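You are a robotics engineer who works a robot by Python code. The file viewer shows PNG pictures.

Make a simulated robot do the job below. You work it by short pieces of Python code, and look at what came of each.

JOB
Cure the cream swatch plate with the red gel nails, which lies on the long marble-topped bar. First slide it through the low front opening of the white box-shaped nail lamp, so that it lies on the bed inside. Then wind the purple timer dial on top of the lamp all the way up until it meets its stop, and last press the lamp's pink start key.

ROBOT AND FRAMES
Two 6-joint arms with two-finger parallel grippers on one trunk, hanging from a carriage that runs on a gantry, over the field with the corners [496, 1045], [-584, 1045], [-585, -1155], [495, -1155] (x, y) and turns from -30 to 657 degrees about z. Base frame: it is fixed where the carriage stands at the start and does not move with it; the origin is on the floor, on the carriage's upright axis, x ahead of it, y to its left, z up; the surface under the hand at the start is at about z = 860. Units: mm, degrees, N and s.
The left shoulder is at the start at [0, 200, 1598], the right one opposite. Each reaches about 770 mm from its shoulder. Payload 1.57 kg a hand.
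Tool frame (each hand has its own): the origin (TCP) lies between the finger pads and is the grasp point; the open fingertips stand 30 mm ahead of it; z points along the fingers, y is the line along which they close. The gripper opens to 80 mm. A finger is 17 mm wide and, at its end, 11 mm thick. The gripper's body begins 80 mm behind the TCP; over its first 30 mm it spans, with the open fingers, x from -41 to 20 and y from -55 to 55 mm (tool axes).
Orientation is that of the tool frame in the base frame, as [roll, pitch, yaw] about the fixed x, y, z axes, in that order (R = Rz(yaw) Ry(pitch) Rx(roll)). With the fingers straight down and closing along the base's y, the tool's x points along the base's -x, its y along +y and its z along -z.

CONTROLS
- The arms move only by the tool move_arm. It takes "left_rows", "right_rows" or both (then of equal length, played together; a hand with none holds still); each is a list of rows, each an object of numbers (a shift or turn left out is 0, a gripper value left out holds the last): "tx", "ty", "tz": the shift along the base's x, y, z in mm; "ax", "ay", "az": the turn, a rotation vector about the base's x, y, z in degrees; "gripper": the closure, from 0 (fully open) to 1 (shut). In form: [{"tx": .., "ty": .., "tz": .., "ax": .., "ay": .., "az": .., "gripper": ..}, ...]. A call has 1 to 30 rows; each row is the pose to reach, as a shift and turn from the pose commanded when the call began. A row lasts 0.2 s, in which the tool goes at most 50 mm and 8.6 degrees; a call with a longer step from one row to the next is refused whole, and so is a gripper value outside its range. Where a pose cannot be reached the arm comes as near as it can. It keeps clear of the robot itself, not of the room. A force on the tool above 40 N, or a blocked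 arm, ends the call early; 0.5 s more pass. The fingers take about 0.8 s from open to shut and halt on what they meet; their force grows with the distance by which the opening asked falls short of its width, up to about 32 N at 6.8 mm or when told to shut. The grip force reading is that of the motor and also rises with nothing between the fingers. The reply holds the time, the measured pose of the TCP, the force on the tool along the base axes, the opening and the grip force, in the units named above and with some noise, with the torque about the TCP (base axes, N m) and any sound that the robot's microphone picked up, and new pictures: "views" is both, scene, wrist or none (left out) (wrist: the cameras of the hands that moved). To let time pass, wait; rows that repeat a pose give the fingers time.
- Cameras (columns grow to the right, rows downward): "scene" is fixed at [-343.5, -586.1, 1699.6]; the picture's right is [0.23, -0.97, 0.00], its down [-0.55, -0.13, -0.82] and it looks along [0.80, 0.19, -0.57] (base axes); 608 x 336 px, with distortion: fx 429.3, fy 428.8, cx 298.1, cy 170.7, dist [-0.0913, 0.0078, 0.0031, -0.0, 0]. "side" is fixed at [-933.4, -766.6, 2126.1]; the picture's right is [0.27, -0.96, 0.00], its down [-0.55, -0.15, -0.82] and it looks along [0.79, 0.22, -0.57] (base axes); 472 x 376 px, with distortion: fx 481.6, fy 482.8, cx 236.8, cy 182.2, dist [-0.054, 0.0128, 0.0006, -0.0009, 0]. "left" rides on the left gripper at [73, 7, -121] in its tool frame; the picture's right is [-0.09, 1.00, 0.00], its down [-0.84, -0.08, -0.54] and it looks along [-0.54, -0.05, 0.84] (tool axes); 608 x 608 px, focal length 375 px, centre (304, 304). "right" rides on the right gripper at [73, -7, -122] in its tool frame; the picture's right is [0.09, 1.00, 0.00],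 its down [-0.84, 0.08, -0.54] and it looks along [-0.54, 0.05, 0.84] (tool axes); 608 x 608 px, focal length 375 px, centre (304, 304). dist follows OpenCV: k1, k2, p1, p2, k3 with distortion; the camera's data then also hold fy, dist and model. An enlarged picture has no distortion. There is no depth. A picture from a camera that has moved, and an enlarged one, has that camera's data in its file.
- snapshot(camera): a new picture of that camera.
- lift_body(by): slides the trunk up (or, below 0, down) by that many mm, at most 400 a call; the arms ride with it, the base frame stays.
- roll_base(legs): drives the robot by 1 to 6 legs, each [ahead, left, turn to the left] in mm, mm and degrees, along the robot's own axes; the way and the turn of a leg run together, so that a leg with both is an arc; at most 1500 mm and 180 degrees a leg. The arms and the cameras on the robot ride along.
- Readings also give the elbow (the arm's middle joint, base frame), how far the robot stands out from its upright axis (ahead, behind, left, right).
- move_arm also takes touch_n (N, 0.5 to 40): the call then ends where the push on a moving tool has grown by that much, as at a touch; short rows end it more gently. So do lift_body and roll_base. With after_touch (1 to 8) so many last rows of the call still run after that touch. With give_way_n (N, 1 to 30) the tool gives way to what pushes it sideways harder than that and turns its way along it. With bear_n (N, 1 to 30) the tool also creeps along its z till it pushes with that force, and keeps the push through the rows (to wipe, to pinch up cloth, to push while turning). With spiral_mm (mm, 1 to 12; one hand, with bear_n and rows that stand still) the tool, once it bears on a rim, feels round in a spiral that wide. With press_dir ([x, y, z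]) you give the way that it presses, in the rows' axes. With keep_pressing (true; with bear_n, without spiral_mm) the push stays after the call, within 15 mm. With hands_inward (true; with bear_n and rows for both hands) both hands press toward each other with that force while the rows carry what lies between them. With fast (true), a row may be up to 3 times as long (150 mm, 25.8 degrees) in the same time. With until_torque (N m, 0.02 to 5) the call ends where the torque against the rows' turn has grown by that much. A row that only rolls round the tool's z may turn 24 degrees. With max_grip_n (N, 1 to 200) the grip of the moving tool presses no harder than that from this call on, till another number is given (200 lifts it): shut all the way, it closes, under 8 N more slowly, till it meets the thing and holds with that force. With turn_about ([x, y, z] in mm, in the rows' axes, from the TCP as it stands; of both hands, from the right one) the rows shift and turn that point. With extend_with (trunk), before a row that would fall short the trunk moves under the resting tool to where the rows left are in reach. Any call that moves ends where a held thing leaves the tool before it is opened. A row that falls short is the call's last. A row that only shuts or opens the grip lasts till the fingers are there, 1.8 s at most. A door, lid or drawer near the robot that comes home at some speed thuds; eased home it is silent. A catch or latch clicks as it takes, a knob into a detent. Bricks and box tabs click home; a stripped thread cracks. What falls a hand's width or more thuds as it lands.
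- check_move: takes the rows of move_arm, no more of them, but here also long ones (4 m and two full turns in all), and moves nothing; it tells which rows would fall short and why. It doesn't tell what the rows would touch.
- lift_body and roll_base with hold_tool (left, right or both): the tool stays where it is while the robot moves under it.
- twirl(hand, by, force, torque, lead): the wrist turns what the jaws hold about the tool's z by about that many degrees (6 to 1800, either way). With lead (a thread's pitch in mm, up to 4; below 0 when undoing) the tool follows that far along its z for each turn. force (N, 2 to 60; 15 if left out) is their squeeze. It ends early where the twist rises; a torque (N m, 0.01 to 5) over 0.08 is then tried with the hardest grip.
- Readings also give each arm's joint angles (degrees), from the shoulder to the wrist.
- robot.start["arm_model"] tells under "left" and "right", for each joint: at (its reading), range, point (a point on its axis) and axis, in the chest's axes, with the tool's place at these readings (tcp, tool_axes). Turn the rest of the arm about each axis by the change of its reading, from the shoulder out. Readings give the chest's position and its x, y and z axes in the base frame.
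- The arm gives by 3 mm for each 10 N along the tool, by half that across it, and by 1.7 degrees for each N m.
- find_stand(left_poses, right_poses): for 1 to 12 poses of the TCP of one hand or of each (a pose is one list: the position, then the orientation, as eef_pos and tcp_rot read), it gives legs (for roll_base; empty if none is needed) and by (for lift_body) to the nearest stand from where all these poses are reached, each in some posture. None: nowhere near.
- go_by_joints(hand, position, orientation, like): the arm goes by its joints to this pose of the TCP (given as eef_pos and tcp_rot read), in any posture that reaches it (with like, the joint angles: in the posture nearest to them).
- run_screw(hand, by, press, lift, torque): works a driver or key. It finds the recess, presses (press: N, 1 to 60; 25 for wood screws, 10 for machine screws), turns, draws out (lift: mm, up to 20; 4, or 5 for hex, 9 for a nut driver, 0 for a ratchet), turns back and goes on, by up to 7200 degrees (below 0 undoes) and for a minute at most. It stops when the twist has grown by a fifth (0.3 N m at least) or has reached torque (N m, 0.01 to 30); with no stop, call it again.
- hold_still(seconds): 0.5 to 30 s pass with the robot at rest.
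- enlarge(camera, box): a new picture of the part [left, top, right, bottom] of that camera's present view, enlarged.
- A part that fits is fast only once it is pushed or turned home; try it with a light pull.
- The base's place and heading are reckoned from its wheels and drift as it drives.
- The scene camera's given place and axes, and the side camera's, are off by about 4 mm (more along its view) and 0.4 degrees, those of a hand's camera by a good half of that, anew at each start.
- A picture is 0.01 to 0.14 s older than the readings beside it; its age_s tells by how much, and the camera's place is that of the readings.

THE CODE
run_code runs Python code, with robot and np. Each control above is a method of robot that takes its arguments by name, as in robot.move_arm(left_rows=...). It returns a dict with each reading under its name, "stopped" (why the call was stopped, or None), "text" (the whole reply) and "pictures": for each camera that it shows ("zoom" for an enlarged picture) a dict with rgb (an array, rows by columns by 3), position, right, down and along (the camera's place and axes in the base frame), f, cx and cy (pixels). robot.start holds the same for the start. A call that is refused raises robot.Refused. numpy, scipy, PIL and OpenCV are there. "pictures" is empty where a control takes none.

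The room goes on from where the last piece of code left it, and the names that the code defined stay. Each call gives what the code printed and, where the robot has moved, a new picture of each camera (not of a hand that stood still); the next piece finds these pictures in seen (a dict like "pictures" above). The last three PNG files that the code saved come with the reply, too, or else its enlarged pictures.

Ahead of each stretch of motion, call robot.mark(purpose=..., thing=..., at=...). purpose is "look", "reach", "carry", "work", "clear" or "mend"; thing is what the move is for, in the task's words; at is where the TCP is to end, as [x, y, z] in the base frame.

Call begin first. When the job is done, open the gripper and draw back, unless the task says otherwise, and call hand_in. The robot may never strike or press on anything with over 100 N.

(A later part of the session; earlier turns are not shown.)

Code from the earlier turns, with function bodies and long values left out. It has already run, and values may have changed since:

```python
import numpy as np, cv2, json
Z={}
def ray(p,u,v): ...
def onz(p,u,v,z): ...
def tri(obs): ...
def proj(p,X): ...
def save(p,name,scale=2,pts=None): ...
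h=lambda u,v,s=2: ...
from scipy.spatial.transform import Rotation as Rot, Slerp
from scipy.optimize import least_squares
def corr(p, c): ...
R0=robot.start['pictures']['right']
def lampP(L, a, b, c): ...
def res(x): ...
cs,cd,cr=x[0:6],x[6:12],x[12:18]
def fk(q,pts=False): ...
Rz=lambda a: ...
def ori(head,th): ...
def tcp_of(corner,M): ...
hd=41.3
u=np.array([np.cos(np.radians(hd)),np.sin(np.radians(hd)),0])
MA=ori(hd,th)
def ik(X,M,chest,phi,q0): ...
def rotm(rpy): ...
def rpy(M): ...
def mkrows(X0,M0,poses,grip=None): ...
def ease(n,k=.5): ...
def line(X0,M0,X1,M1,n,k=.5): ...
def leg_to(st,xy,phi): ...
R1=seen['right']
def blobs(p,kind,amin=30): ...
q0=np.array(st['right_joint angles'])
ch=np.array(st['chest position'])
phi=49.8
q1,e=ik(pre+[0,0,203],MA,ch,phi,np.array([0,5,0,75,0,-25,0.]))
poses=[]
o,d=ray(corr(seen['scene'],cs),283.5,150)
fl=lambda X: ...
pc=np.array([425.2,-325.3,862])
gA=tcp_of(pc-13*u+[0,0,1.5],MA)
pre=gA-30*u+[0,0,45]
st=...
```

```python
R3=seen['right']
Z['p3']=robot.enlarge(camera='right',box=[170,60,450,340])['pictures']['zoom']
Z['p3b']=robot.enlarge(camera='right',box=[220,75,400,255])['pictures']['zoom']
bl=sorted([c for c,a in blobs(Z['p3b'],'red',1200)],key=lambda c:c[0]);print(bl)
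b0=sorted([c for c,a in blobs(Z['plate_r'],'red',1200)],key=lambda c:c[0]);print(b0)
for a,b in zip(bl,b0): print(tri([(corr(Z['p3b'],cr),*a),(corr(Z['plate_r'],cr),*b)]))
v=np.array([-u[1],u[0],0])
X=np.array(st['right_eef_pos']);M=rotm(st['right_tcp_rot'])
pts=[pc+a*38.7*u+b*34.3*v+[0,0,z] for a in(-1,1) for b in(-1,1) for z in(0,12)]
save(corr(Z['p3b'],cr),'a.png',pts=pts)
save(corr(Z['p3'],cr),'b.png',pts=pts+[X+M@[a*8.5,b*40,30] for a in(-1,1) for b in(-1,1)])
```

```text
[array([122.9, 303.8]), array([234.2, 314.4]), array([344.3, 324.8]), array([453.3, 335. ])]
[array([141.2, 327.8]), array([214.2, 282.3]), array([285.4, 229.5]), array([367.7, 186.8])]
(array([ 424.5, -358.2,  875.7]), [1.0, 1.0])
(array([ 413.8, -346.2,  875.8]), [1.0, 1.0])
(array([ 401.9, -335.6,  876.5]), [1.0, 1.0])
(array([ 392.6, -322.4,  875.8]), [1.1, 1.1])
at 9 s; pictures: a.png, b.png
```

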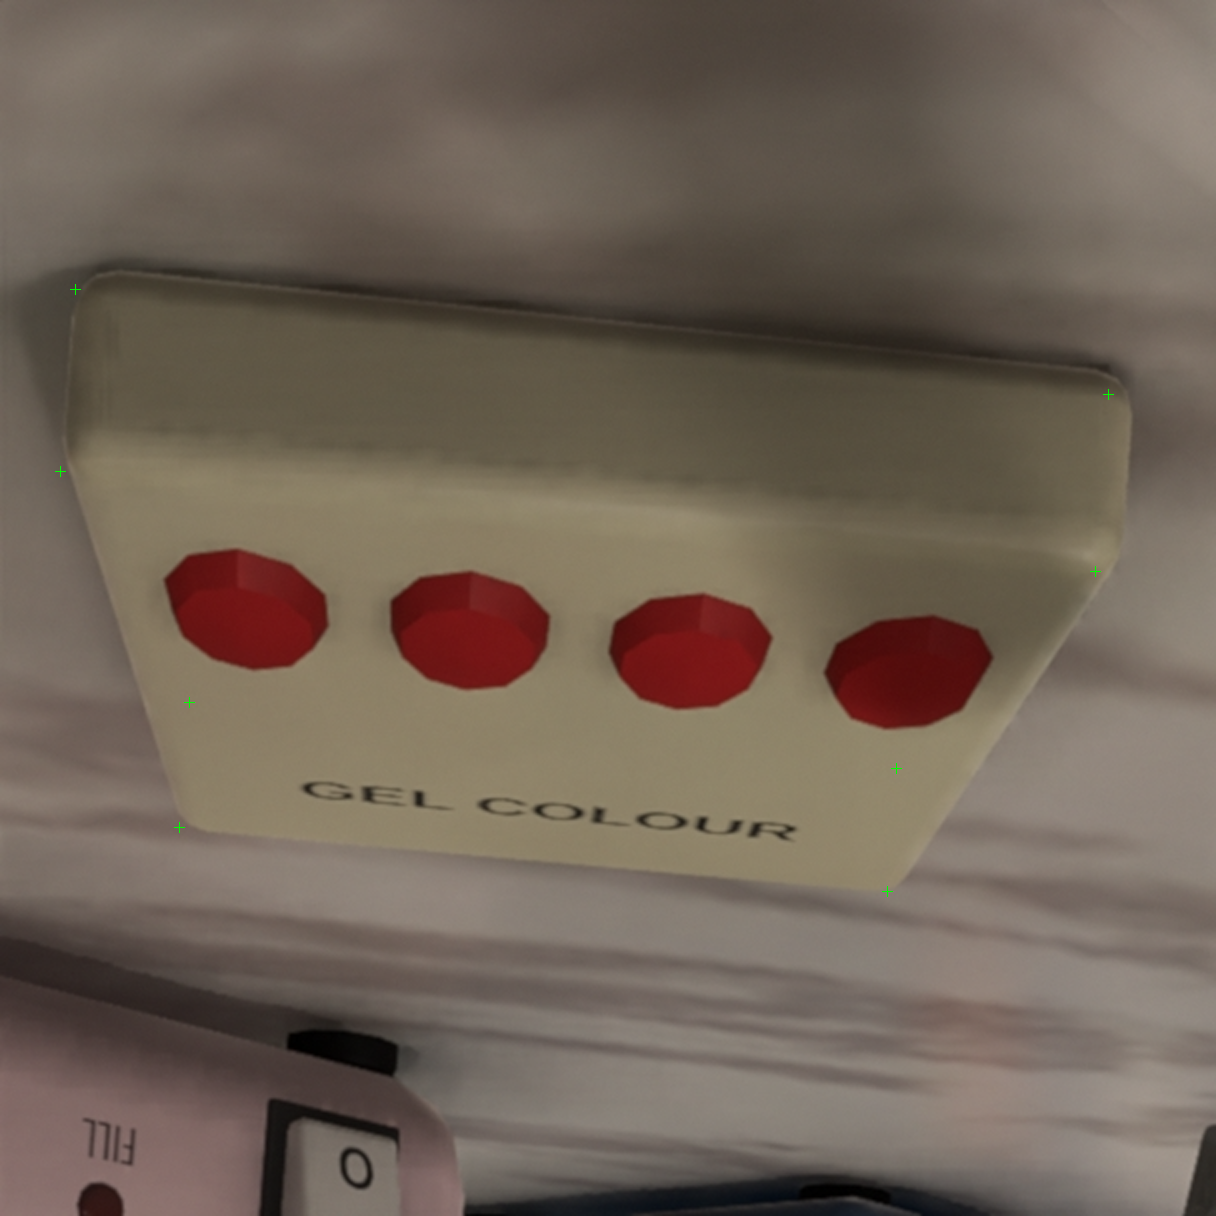

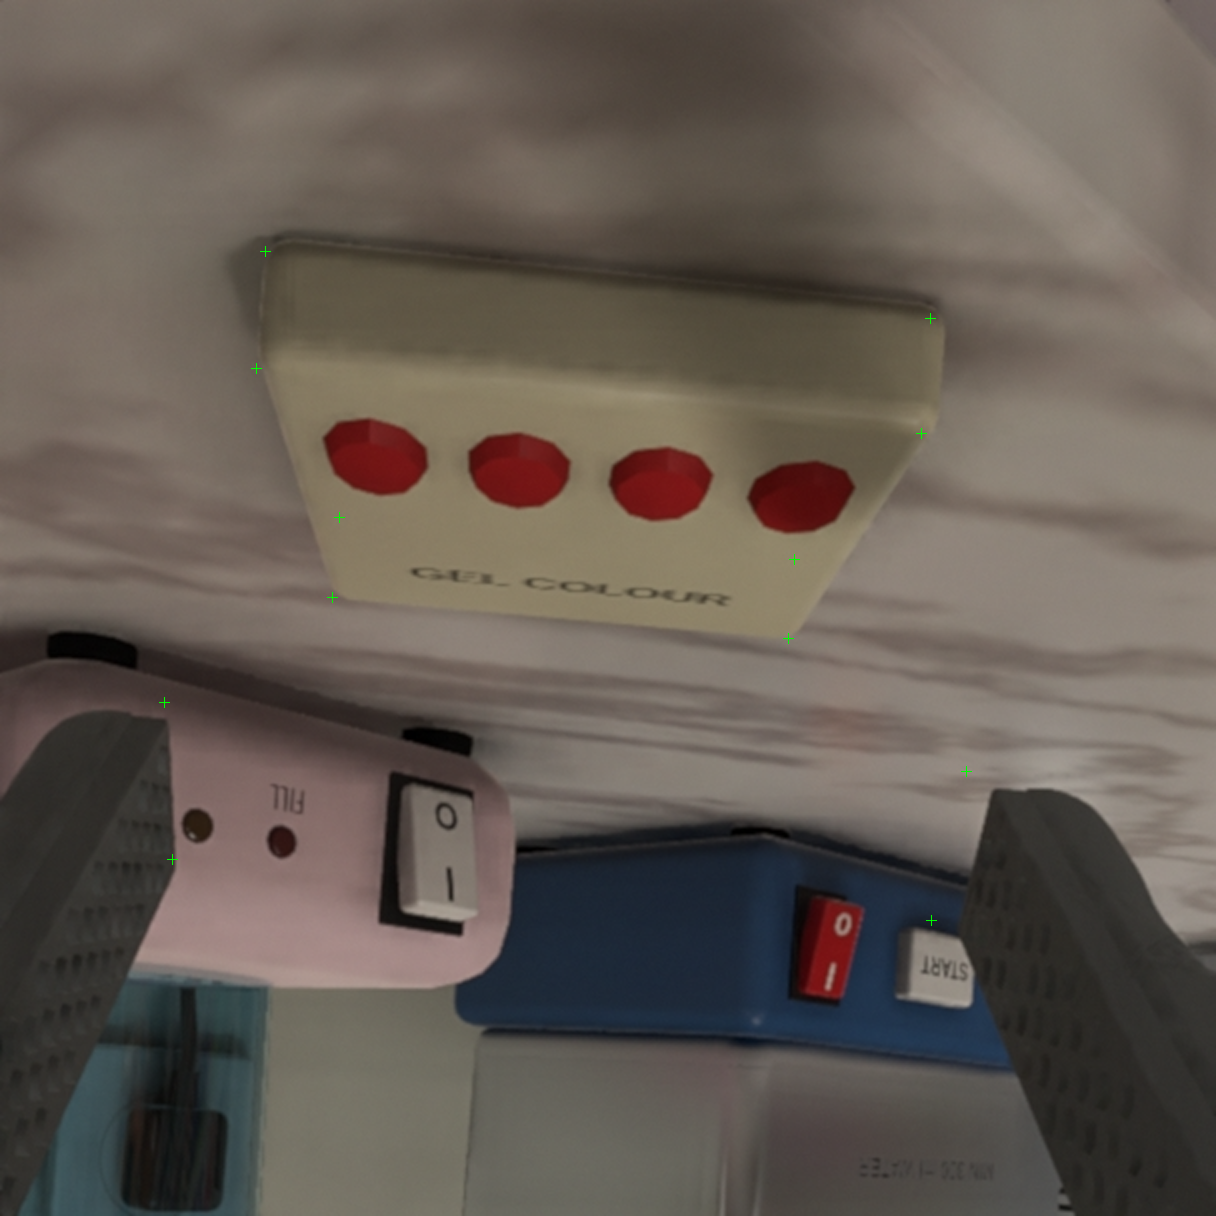

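```python
def brief(st):
    print({k:st[k] for k in st if k.startswith('right') or k in('time','stopped','chest position','robot x, y, heading')})
    known=('left_','right_','time','trunk','robot x','stands','chest')
    print([l for l in st['text'].split('\n') if not l.startswith(known)])
def cur(): return np.array(st['right_eef_pos']),rotm(st['right_tcp_rot'])
gA=tcp_of(np.r_[pc[:2],861.6]-15*u,MA)
X,M=cur()
robot.mark(purpose='reach',thing='cream swatch plate with the red gel nails',at=fl(gA))
st=robot.move_arm(right_rows=mkrows(X,M,line(X,M,gA,MA,6,0)),touch_n=4);brief(st);print(gA)
if st['stopped'] is None and np.linalg.norm(cur()[0]-gA)<2.5:
    Z['g0']=robot.enlarge(camera='right',box=[170,130,450,410])['pictures']['zoom']
    st=robot.move_arm(right_rows=[{'gripper':1}]);brief(st)
Z['g1']=robot.enlarge(camera='right',box=[170,130,450,410])['pictures']['zoom']
```

```text
{'stopped': None, 'time': 11.5, 'right_eef_pos': [398.5, -348.7, 883.6], 'right_tcp_rot': [-179.8, 56.0, -138.7], 'right_wrist_force': [-0.8, -0.2, -0.2], 'right_wrist_torque': [0.04, -0.03, 0.01], 'right_gripper_width': 80.0, 'right_gripper_force': 0.0, 'right_joint angles': [6.9, 1.1, 0.0, 75.8, -3.8, -20.9, 4.4], 'right_elbow': [99.9, -619.8, 1097.0], "right joints allow a turn about the tool's z of": [170.0, -170.0], 'robot x, y, heading': [-85.5, -521.4, 49.6], 'chest position': [-84.6, -519.7, 1397.5]}
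["right joints allow a turn about the tool's z of: [170.0, -170.0]"]
[ 398.8 -348.5  885.4]
{'stopped': None, 'time': 12.6, 'right_eef_pos': [398.4, -348.6, 883.6], 'right_tcp_rot': [-179.9, 56.0, -138.7], 'right_wrist_force': [0.4, 0.3, 1.0], 'right_mean force': [-0.14, 0.0, 0.2], 'right_wrist_torque': [0.01, 0.05, -0.01], 'right_gripper_width': 68.7, 'right_gripper_force': 31.7, 'right_joint angles': [6.9, 1.1, 0.0, 75.8, -3.8, -20.9, 4.4], 'right_elbow': [99.9, -619.8, 1097.0], "right joints allow a turn about the tool's z of": [170.0, -170.0], 'robot x, y, heading': [-85.5, -521.4, 49.6], 'chest position': [-84.6, -519.8, 1397.5]}
["right joints allow a turn about the tool's z of: [170.0, -170.0]"]
at 13 s; pictures: scene, right, side, 033_zoom.png, 035_zoom.png
```

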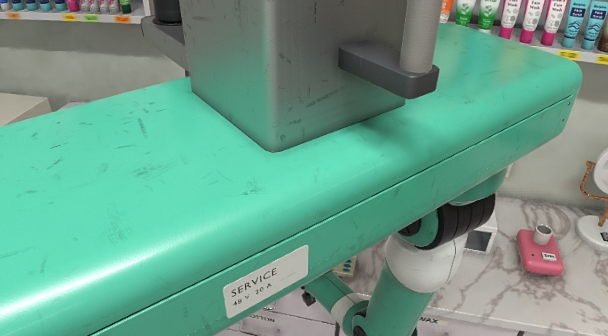

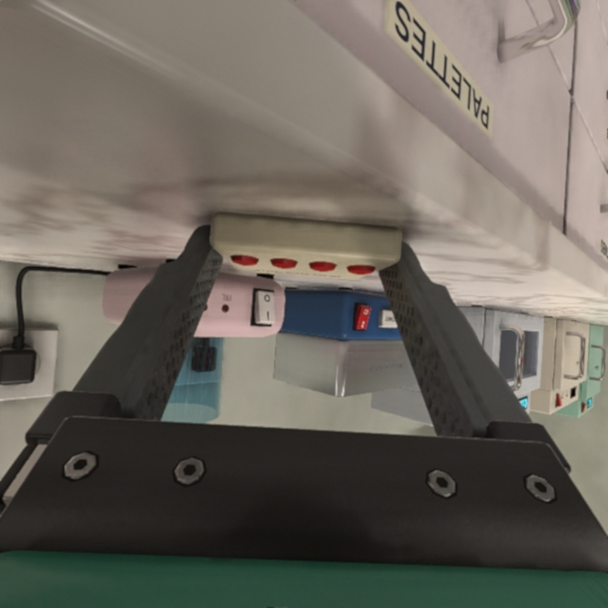

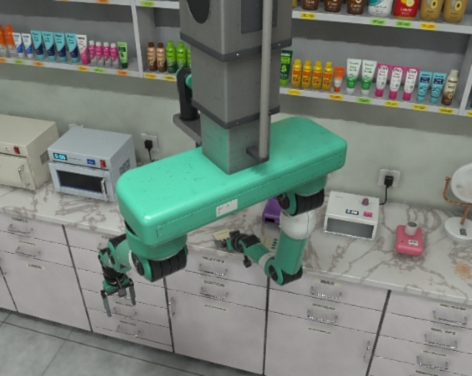

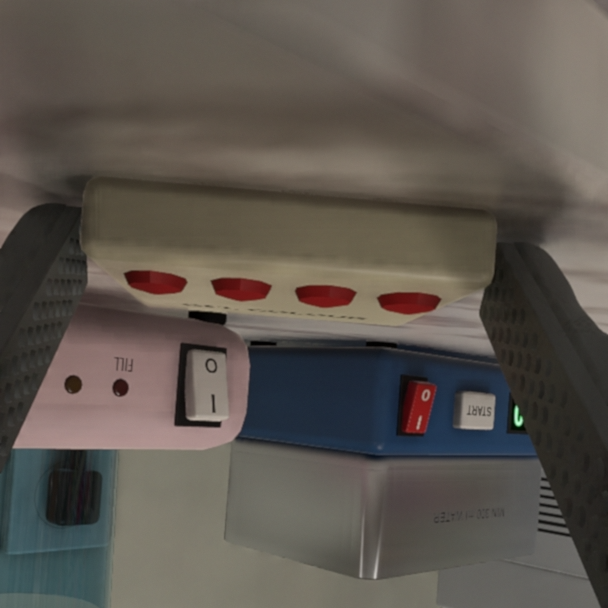

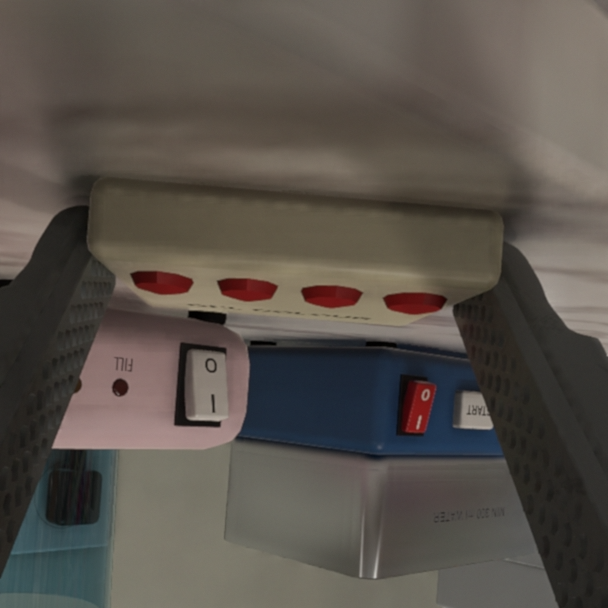

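```python
from scipy.interpolate import PchipInterpolator
def curve(pts,M0,M1,n,k=.5,r0=0.,r1=1.):
    pts=np.array(pts,float);d=np.r_[0,np.cumsum(np.linalg.norm(np.diff(pts,axis=0),axis=1))];f=PchipInterpolator(d/d[-1],pts)
    rv=Rot.from_matrix(M1@M0.T).as_rotvec()
    return [(f(t),Rot.from_rotvec(rv*np.clip((t-r0)/(r1-r0),0,1)).as_matrix()@M0) for t in ease(n,k)]
X,M=cur();Xg,Mg=X.copy(),M.copy()
preB=np.array([465,-793.5,903])
ps=curve([X,X+[0,-6,18],[403,-400,921],[412,-520,924],[432,-700,916],[447,-775,907],preB],M,Rz(-hd)@M,15,.7,r0=.03)
rows=mkrows(X,M,ps);print(np.linalg.norm(np.diff([X]+[p[0] for p in ps],axis=0),axis=1))
chk=robot.check_move(right_rows=rows)['text'];print(chk)
if 'would fall short' not in chk:
    robot.mark(purpose='carry',thing='cream swatch plate with the red gel nails',at=fl(preB))
    st=robot.move_arm(right_rows=rows);brief(st)
    Z['b0']=robot.enlarge(camera='right',box=[170,130,450,410])['pictures']['zoom']
```

```text
[14.6 18.5 30.5 32.4 37.4 40.8 42.  42.6 42.  40.2 37.2 34.5 27.5 19.6
 14.5]
every row is in reach
{'stopped': None, 'time': 16.2, 'right_eef_pos': [465.1, -794.6, 902.5], 'right_tcp_rot': [179.9, 55.8, -179.8], 'right_wrist_force': [0.3, 0.0, 0.2], 'right_wrist_torque': [0.01, -0.03, -0.01], 'right_gripper_width': 68.7, 'right_gripper_force': 32.9, 'right_joint angles': [84.4, -0.9, 0.0, 83.1, 45.4, -41.4, -58.5], 'right_elbow': [89.7, -666.9, 1093.8], "right joints allow a turn about the tool's z of": [230.0, -110.0], 'robot x, y, heading': [-85.5, -521.4, 49.6], 'chest position': [-84.7, -519.8, 1397.5]}
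["right joints allow a turn about the tool's z of: [230.0, -110.0]"]
at 16 s; pictures: scene, right, side, 039_zoom.png
```

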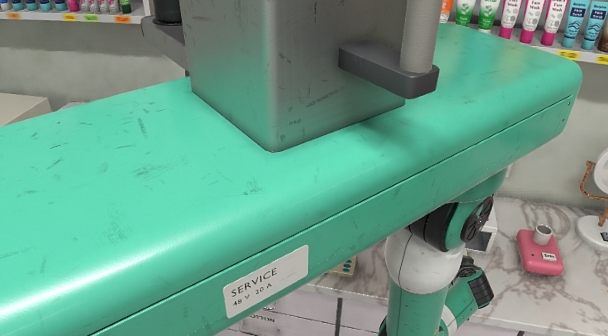

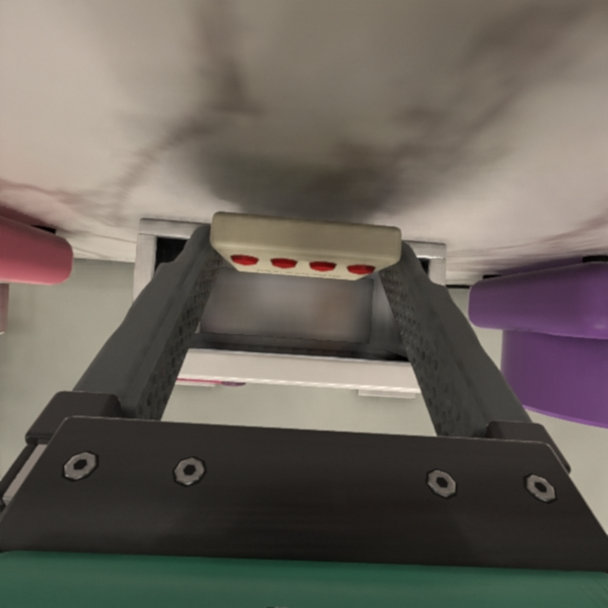

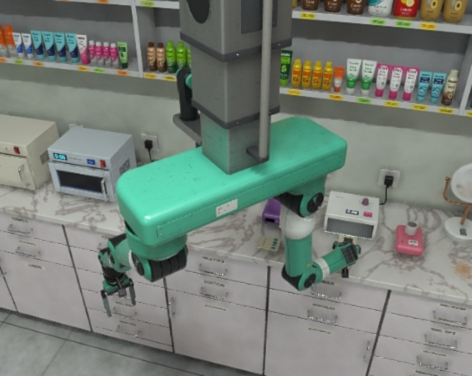

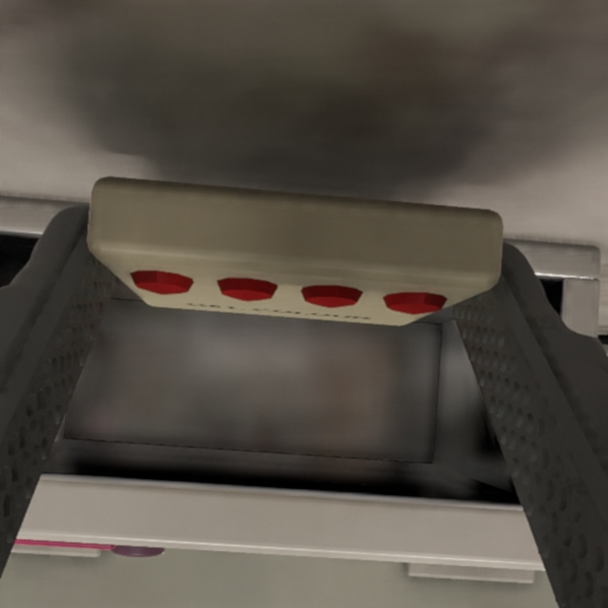

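```python
Z['b1']=robot.enlarge(camera='right',box=[125,140,455,470])['pictures']['zoom']
B1=corr(Z['b1'],cr);Lb=[564.8,-793.5,0]
pts=[lampP(Lb,0,b*99.8,z) for b in(-1,1) for z in(862,960.2)]+[lampP(Lb,0,b*88.3,z) for b in(-1,0,1) for z in(872.6,941.6)]+[lampP(Lb,0,0,960.2)]+[lampP(Lb,145,b*88.3,z) for b in(-1,1) for z in(872.6,941.6)]
save(B1,'a.png',pts=pts)
Z['b1s']=robot.enlarge(camera='side',box=[300,185,390,285])['pictures']['zoom'];save(Z['b1s'],'b.png')
print(B1['position'])
```

```text
[ 323.9 -798.8  915. ]
at 16 s; pictures: a.png, b.png
```

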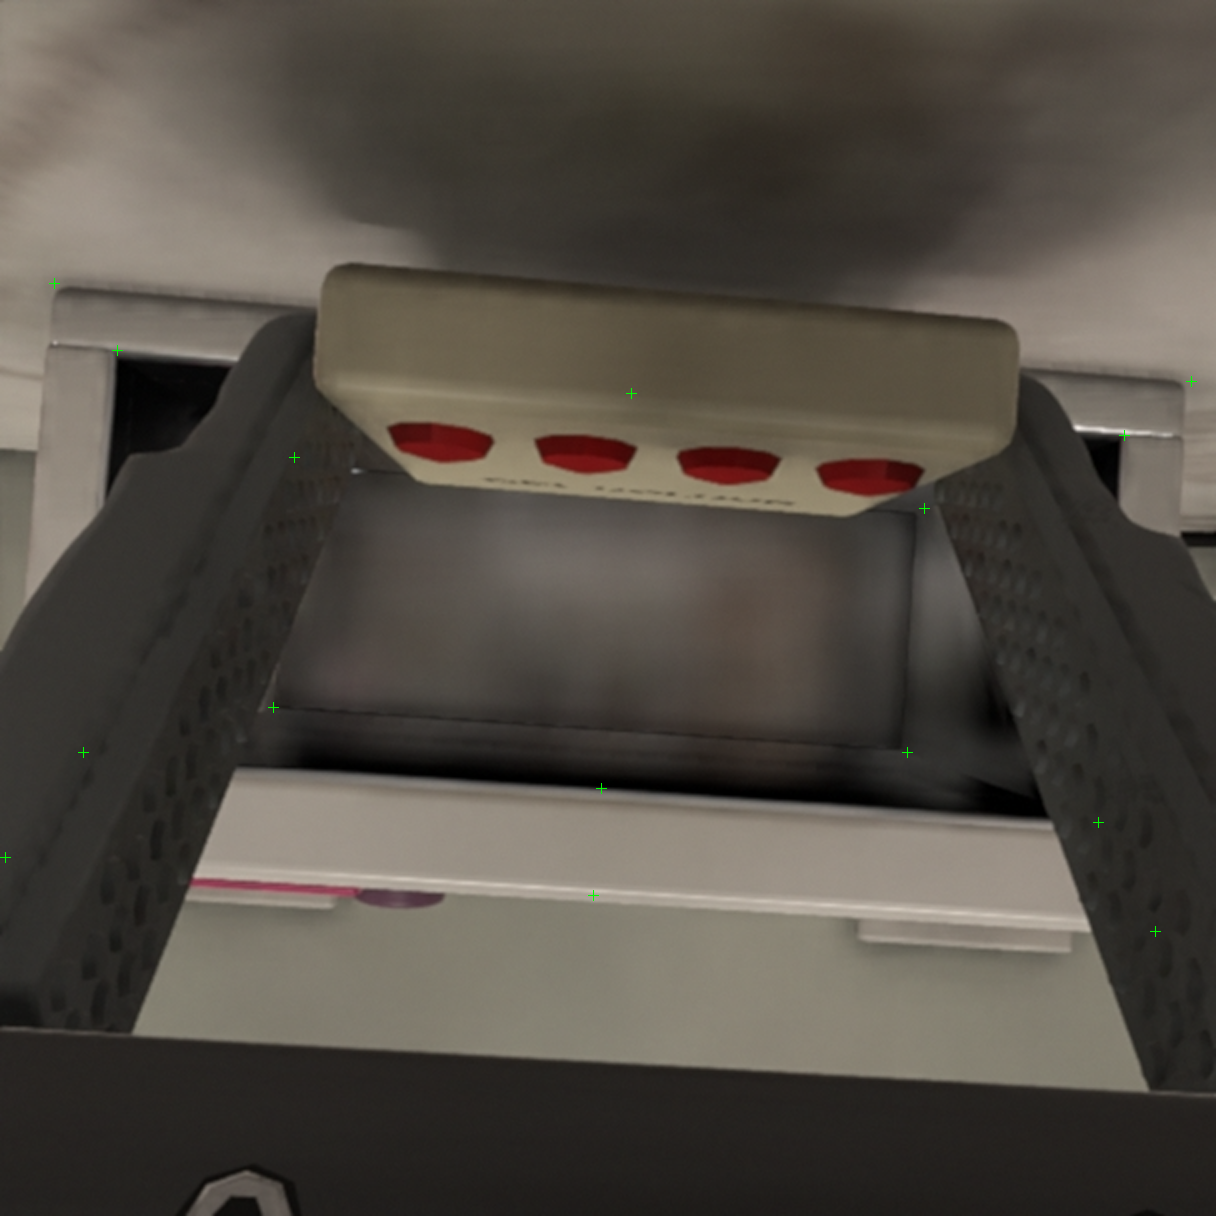

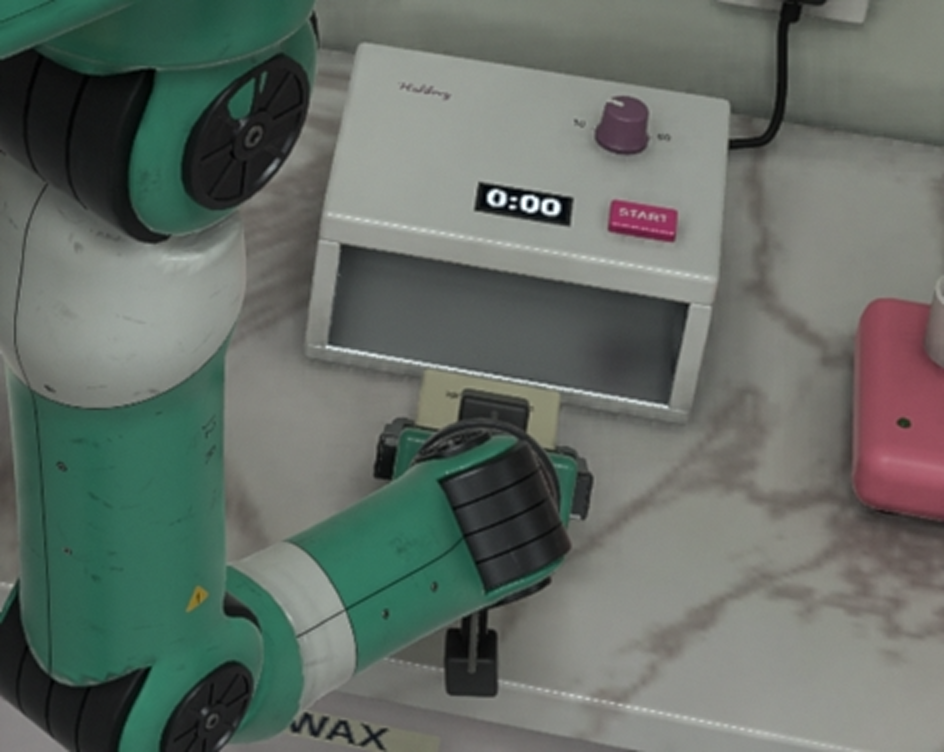

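```python
X,M=cur()
inB=np.array([601,-794.5,900.5])
ps=line(X,M,inB,M,7,0)+[(inB+[0.5,0,-dz],M) for dz in (2,3.2,4.2,5.2,6.2)]
rows=mkrows(X,M,ps);chk=robot.check_move(right_rows=rows)['text'];print(chk)
if 'would fall short' not in chk:
    robot.mark(purpose='carry',thing='cream swatch plate with the red gel nails',at=fl(inB+[0.5,0,-4.5]))
    st=robot.move_arm(right_rows=rows,touch_n=2.5);brief(st)
    Z['b2']=robot.enlarge(camera='right',box=[125,140,455,470])['pictures']['zoom']
    Z['b2s']=robot.enlarge(camera='side',box=[300,185,390,285])['pictures']['zoom']
```

```text
every row is in reach
{'stopped': None, 'time': 23.1, 'right_eef_pos': [602.8, -793.0, 895.3], 'right_tcp_rot': [-179.9, 55.9, -179.7], 'right_wrist_force': [-0.1, -0.6, 0.6], 'right_wrist_torque': [0.01, -0.08, 0.03], 'right_gripper_width': 68.7, 'right_gripper_force': 32.7, 'right_joint angles': [72.5, 29.2, 0.0, 36.3, 59.2, -22.0, -70.6], 'right_elbow': [232.1, -719.8, 1150.8], "right joints allow a turn about the tool's z of": [240.0, -100.0], 'robot x, y, heading': [-85.5, -521.4, 49.6], 'chest position': [-84.6, -519.8, 1397.5]}
["right joints allow a turn about the tool's z of: [240.0, -100.0]"]
at 23 s; pictures: scene, right, side, 045_zoom.png, 046_zoom.png
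```

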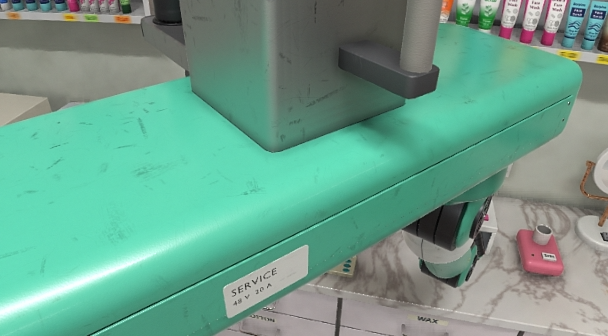

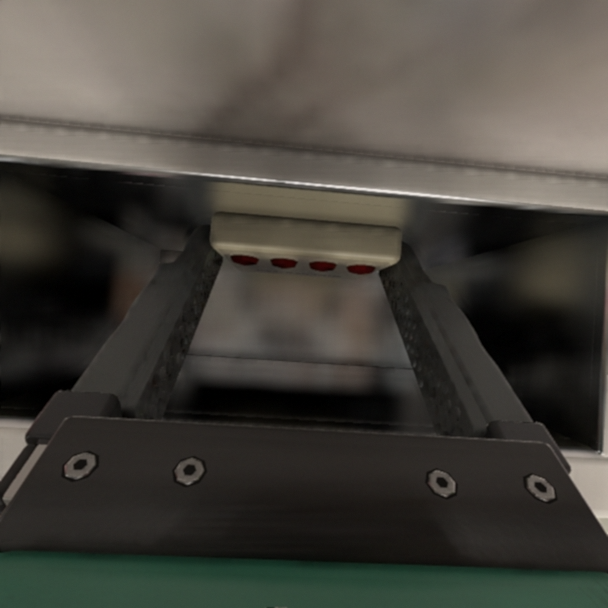

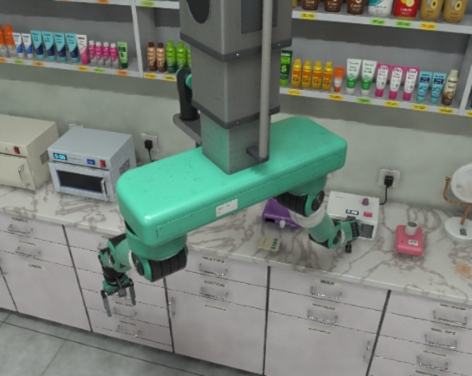

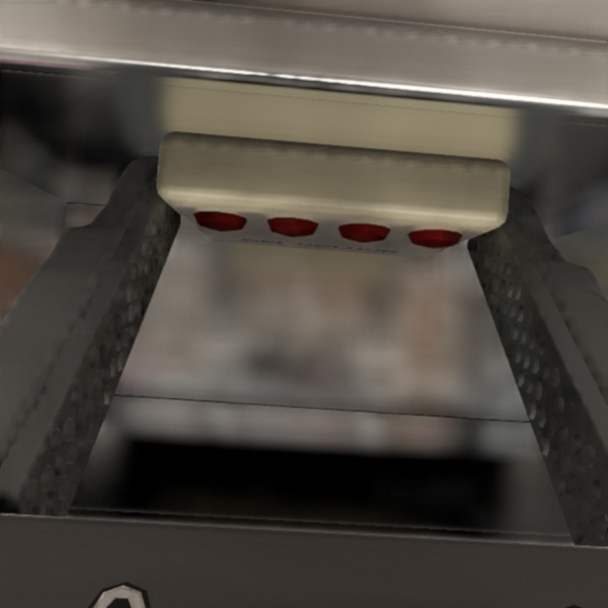

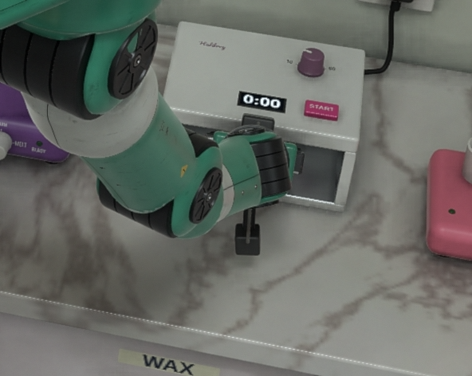

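```python
X,M=cur()
outB=np.array([505,X[1],912])
ps=[(X,M)]+curve([X,X+[-15,0,5],X+[-50,0,11],outB],M,M,6,.8)
rows=mkrows(X,M,ps,0);chk=robot.check_move(right_rows=rows)['text'];print(chk)
if 'would fall short' not in chk:
    robot.mark(purpose='clear',thing='cream swatch plate with the red gel nails',at=fl(outB))
    st=robot.move_arm(right_rows=rows);brief(st)
    Z['b3']=robot.enlarge(camera='right',box=[95,110,495,510])['pictures']['zoom']
    B3=corr(Z['b3'],cr)
    save(B3,'a.png',pts=[[638.3+a*39,-793+b*34.5,873+z] for a in(-1,1) for b in(-1,1) for z in(0,12)]+[lampP([565.5,-794,0],0,b*88.3,z) for b in(-1,0,1) for z in(872.6,941.6)])
for tz in(-10,-25,10): print(tz,robot.check_move(left_rows=[{'tz':tz}])['text'])
```

```text
every row is in reach
{'stopped': None, 'time': 25.3, 'right_eef_pos': [505.2, -793.4, 910.4], 'right_tcp_rot': [-179.9, 55.9, -179.7], 'right_wrist_force': [0.2, -0.5, -0.6], 'right_wrist_torque': [-0.01, -0.05, 0.05], 'right_gripper_width': 79.9, 'right_gripper_force': 0.0, 'right_joint angles': [79.8, 5.1, 0.0, 78.0, 41.6, -38.8, -52.8], 'right_elbow': [120.9, -679.6, 1099.4], "right joints allow a turn about the tool's z of": [220.0, -120.0], 'robot x, y, heading': [-85.5, -521.4, 49.6], 'chest position': [-84.6, -519.8, 1397.5]}
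["right joints allow a turn about the tool's z of: [220.0, -120.0]"]
-10 left hand would fall short: row 1 (row 1: joint 5 at its end (1 is at the shoulder); short by 7.0 mm and 0.0 degrees; no clear posture reaches the last pose from here; it does with the tool turned by [23.0, -19.0, 0.0] degrees about the base axes; with extend_with the robot looks for a place from which the rows are in reach)
-25 left hand would fall short: row 1 (row 1: joint 5 at its end (1 is at the shoulder); short by 22.0 mm and 0.0 degrees; no clear posture reaches the last pose from here; it does with the tool turned by [23.0, -19.0, 0.0] degrees about the base axes; with extend_with the robot looks for a place from which the rows are in reach)
10 left hand would fall short: row 1 (row 1: joint 3, 5 at its end (1 is at the shoulder); short by 6.0 mm and 0.0 degrees; no clear posture reaches the last pose from here; it does with the tool turned by [23.0, -19.0, 0.0] degrees about the base axes; with extend_with the robot looks for a place from which the rows are in reach)
at 25 s; pictures: scene, right, side, a.png
```

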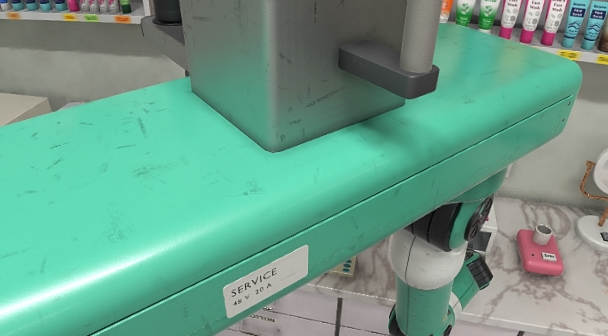

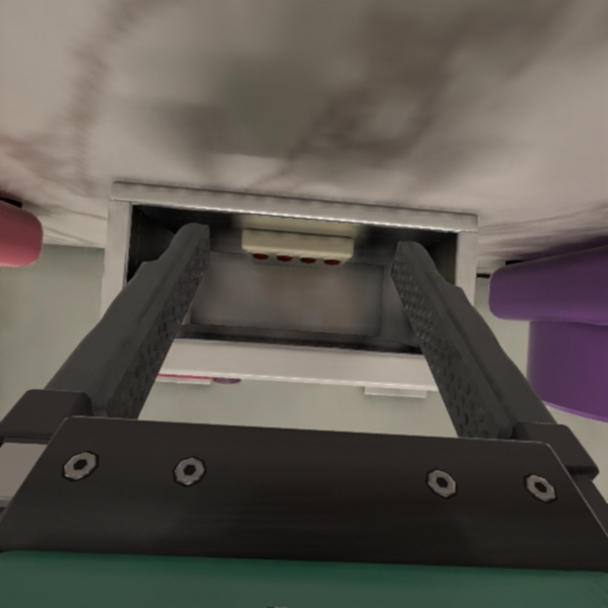

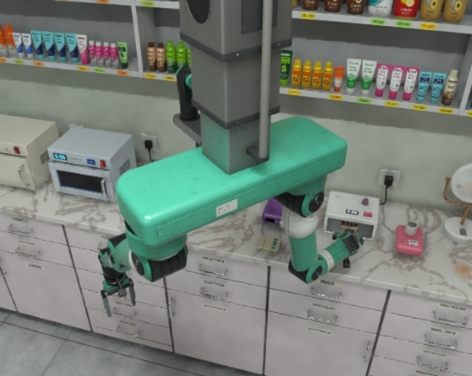

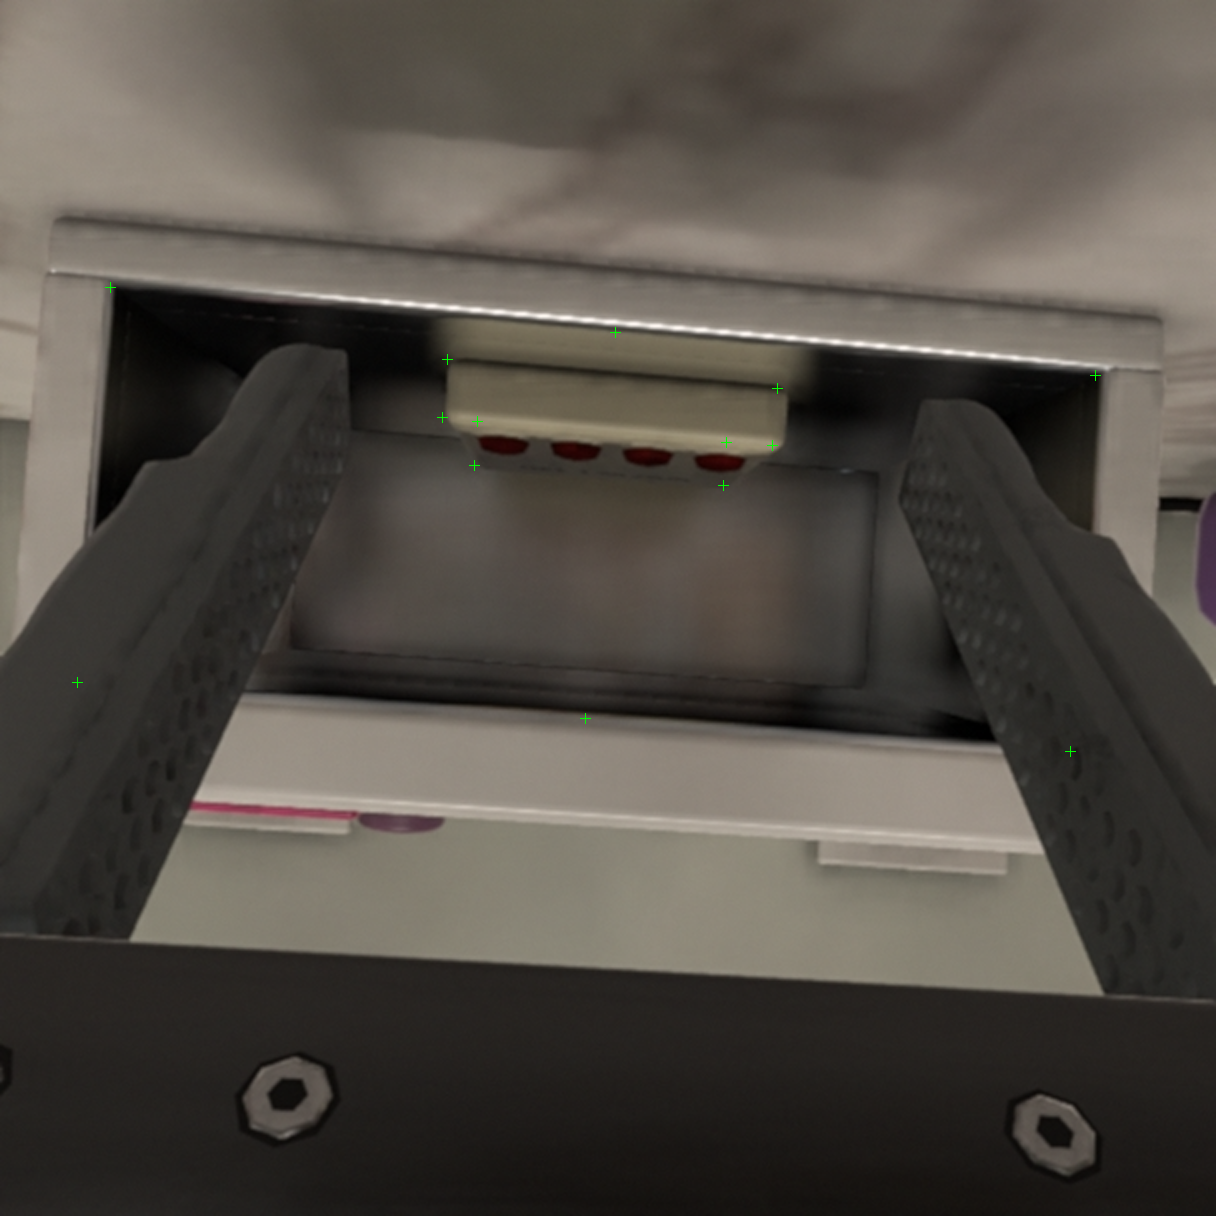

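```python
ch=np.array(st['chest position'])+[0,0,212];phi=49.83
qD=np.array([90,46,0,7,0,-53.06,-40.2]);XD,MD=fk(qD);XD=Rz(phi)@XD+ch;MD=ori(0,90)
q0=np.array(st['right_joint angles'])
for t in np.linspace(0,1,6):
    X,M=fk(q0+(qD-q0)*t);print(Rz(phi)@(X+M@[0,0,30])+ch)
dial=np.array([671,-839,980.])
robot.mark(purpose='reach',thing='purple timer dial',at=fl(np.r_[dial[:2],XD[2]]))
st=robot.lift_body(by=212);brief(st)
assert st['stopped'] is None
R5=robot.snapshot(camera='right')['pictures']['right']
st=robot.go_by_joints(hand='right',position=fl(XD),orientation=rpy(MD),like=fl(qD));brief(st)
X,M=cur();print(XD)
assert st['stopped'] is None and np.linalg.norm(X-XD)<6
D=Rz(-phi)@np.r_[dial[:2]-X[:2],0]
st=robot.roll_base(legs=[[float(D[0]),float(D[1]),0]]);brief(st)
Z['d0']=robot.enlarge(camera='right',box=[170,70,450,350])['pictures']['zoom']
save(corr(Z['d0'],cr),'a.png',pts=[dial,dial-[0,0,20]])
```

```text
[ 530.3 -792.8 1106.9]
[ 522.4 -823.  1056.6]
[ 502.  -850.8 1019.7]
[ 470.2 -875.3  997.5]
[ 428.9 -895.8  990.9]
[ 380.1 -912.  1000. ]
{'stopped': None, 'time': 28.2, 'right_eef_pos': [504.9, -792.8, 1124.2], 'right_tcp_rot': [180.0, 55.9, -179.8], 'right_wrist_force': [-0.3, 0.1, -0.7], 'right_wrist_torque': [0.05, 0.0, -0.01], 'right_gripper_width': 79.9, 'right_gripper_force': 0.0, 'right_joint angles': [79.9, 5.1, 0.0, 77.6, 42.1, -38.6, -53.3], 'right_elbow': [119.0, -679.0, 1310.0], 'robot x, y, heading': [-85.5, -521.4, 49.6], 'chest position': [-84.6, -519.6, 1610.0]}
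[]
{'stopped': None, 'time': 30.7, 'right_eef_pos': [380.2, -912.5, 1030.4], 'right_tcp_rot': [-179.8, 0.1, 179.8], 'right_wrist_force': [-0.8, 0.1, -0.3], 'right_wrist_torque': [-0.03, -0.02, -0.02], 'right_gripper_width': 79.9, 'right_gripper_force': 0.1, 'right_joint angles': [89.9, 45.9, 0.0, 6.6, -0.1, -52.3, -40.0], 'right_elbow': [250.3, -805.3, 1423.5], 'robot x, y, heading': [-85.5, -521.4, 49.6], 'chest position': [-84.6, -519.6, 1610.2]}
[]
[ 380.1 -912.  1030. ]
{'stopped': None, 'time': 32.9, 'right_eef_pos': [669.3, -838.5, 1028.7], 'right_tcp_rot': [-179.8, 0.2, 179.8], 'right_wrist_force': [-0.1, 0.6, -0.2], 'right_wrist_torque': [0.01, -0.01, 0.0], 'right_gripper_width': 79.9, 'right_gripper_force': 0.1, 'right_joint angles': [89.9, 46.4, 0.0, 5.5, -0.1, -51.7, -40.0], 'right_elbow': [543.7, -734.2, 1427.4], 'robot x, y, heading': [203.5, -447.3, 50.0], 'chest position': [205.5, -448.1, 1611.0]}
[]
at 33 s; pictures: scene, right, left, side, a.png
```

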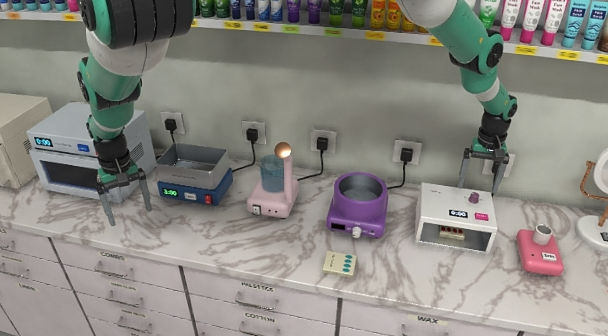

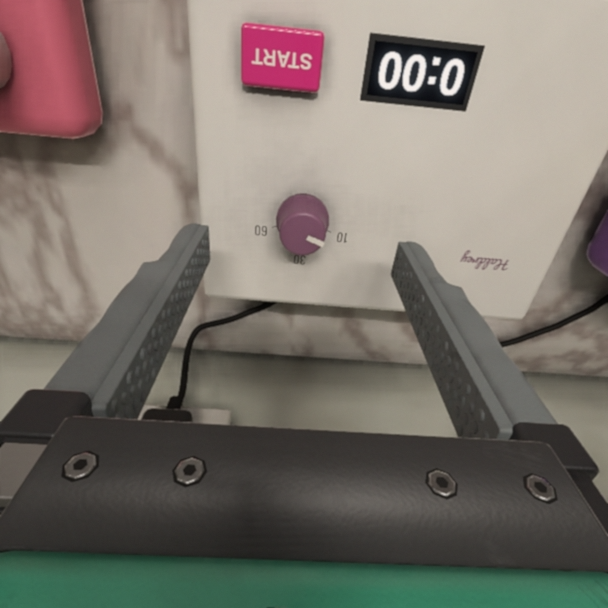

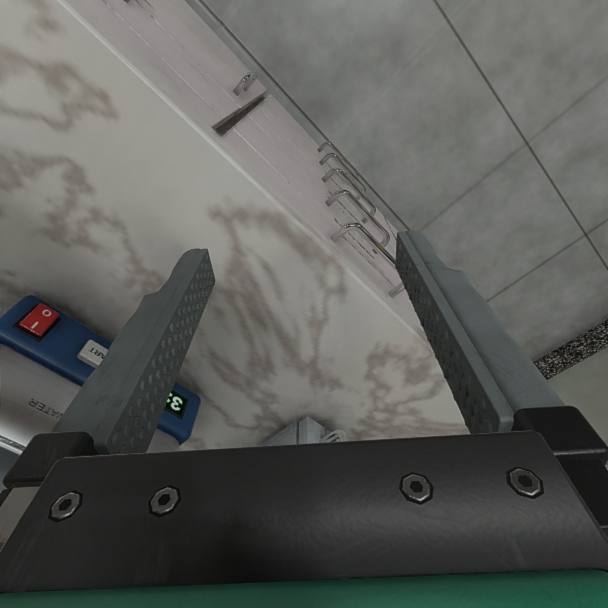

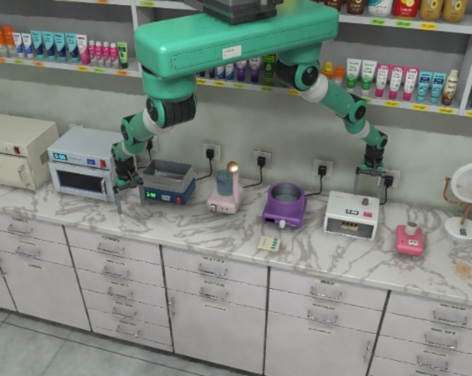

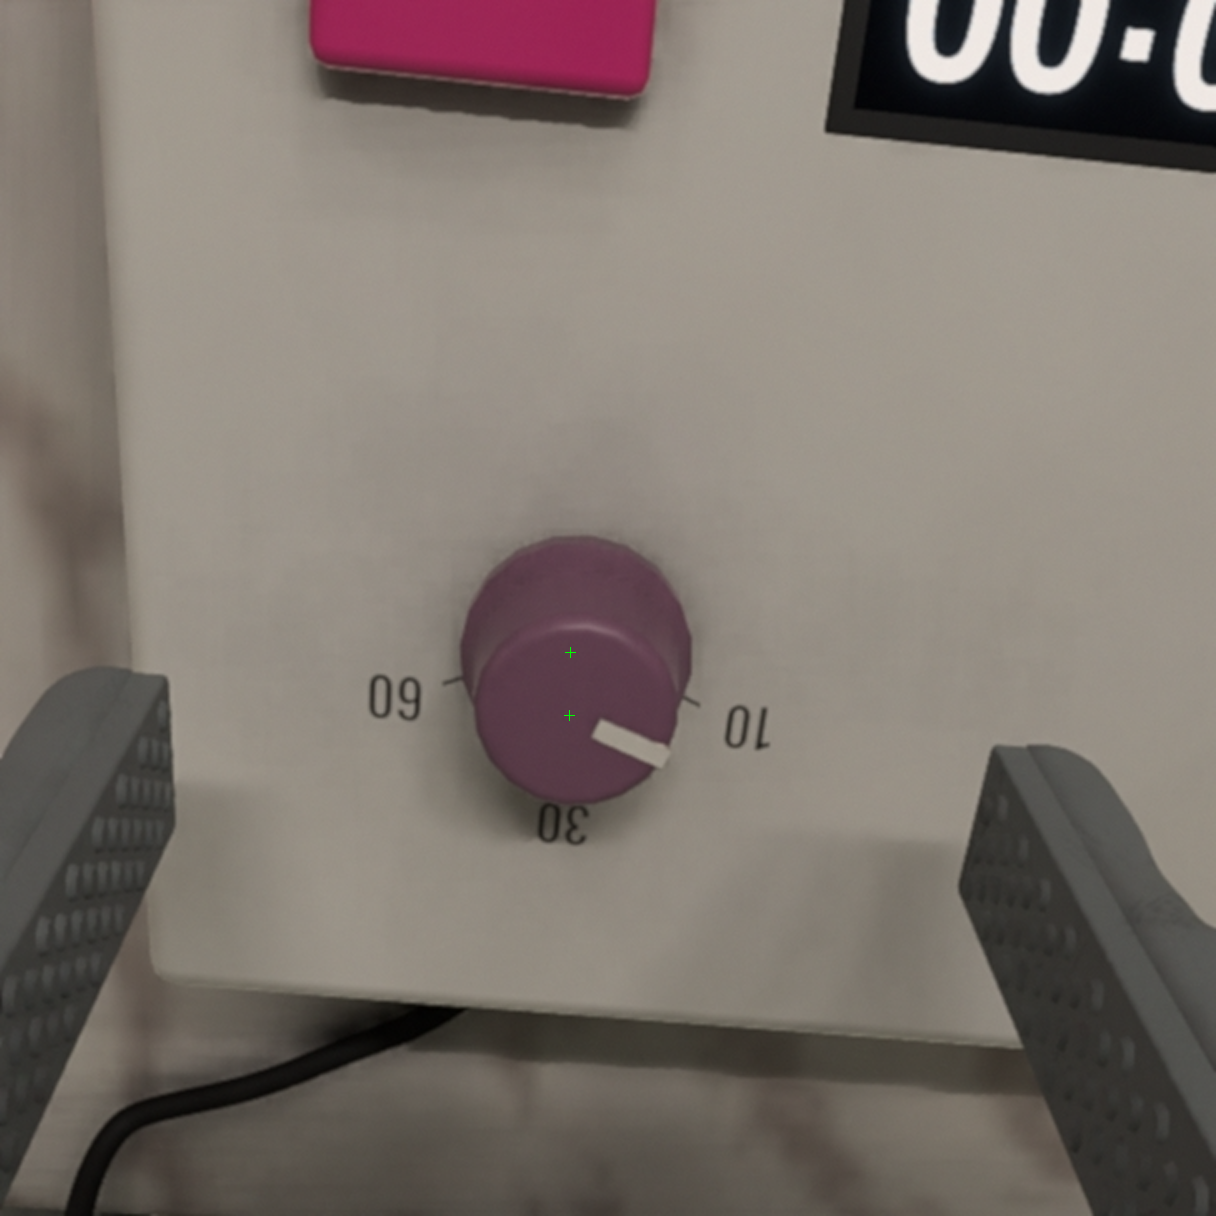

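```python
X,M=cur();D0=Z['d0'];R6=seen['right']
def f(c):
    q=corr(D0,c[:6]);r=[]
    for a,b,uv in[(1,-1,(166,677)),(-1,-1,(175,828)),(1,1,(995,746)),(-1,1,(959,888))]:
        r.extend((proj(q,X+M@[a*8.5,b*c[6],30])-h(*uv))/1.5)
    return np.r_[r,c[:6]/[2,2,2,.2,.2,.2],(c[6]-40.5)/1]
s=least_squares(f,np.r_[cr,41]);cr2=s.x[:6];np.set_printoptions(precision=2);print(s.x,s.cost)
for c in(cr,cr2):
    q=corr(D0,c);r=corr(R6,c)
    print('top',onz(q,*h(577,713),980),'flange',onz(q,*h(576.5,651),962))
    print('ticks',onz(q,*h(443,684),960.2),onz(q,*h(700,706),960.2),'labels',[onz(q,*h(*a),960.2) for a in[(395,698),(563,823),(748,727)]])
    print('dia',np.linalg.norm(onz(q,*h(476,706),979)-onz(q,*h(678,720),979)))
    print('key',onz(r,282.5,59,966),[onz(r,*a,966) for a in[(241,24),(325,33),(319,93),(241,86)]])
    print('lamp back corners',onz(r,205,295,959),onz(r,522,318,959),'display',onz(r,361,99,960.5),onz(r,484,45,960.5))
print('axis at grip',X+M@[0,0,22])
Z['d0s']=robot.enlarge(camera='scene',box=[420,155,530,255])['pictures']['zoom']
save(Z['d0s'],'a.png')
```

```text
[ 0.91  2.04 -0.17 -0.09 -0.01  0.22 41.68] 3.69769084688287
top [ 670.68 -838.08  980.  ] flange [ 670.1  -838.25  962.  ]
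ticks [ 676.56 -854.41  960.2 ] [ 676.53 -822.1   960.2 ] labels [array([ 678.96, -860.32,  960.2 ]), array([ 694.34, -837.88,  960.2 ]), array([ 678.78, -815.67,  960.2 ])]
dia 23.043907174612777
key [ 599.71 -852.95  966.  ] [array([ 589.49, -870.21,  966.  ]), array([ 589.34, -836.34,  966.  ]), array([ 610.65, -836.37,  966.  ]), array([ 611.09, -870.22,  966.  ])]
lamp back corners [ 724.1  -893.08  959.  ] [ 723.04 -694.15  959.  ] display [ 611.63 -816.98  960.5 ] [ 587.05 -768.7   960.5 ]
top [ 669.   -838.91  980.  ] flange [ 668.44 -839.1   962.  ]
ticks [ 674.85 -855.2   960.2 ] [ 674.87 -823.03  960.2 ] labels [array([ 677.22, -861.1 ,  960.2 ]), array([ 692.57, -838.78,  960.2 ]), array([ 677.12, -816.64,  960.2 ])]
dia 22.935719435957317
key [ 598.32 -853.59  966.  ] [array([ 588.11, -870.77,  966.  ]), array([ 588.03, -837.02,  966.  ]), array([ 609.26, -837.1 ,  966.  ]), array([ 609.62, -870.82,  966.  ])]
lamp back corners [ 722.1  -893.81  959.  ] [ 721.33 -695.86  959.  ] display [ 610.26 -817.79  960.5 ] [ 585.88 -769.67  960.5 ]
axis at grip [ 669.38 -838.58 1006.7 ]
at 33 s; pictures: a.png
```

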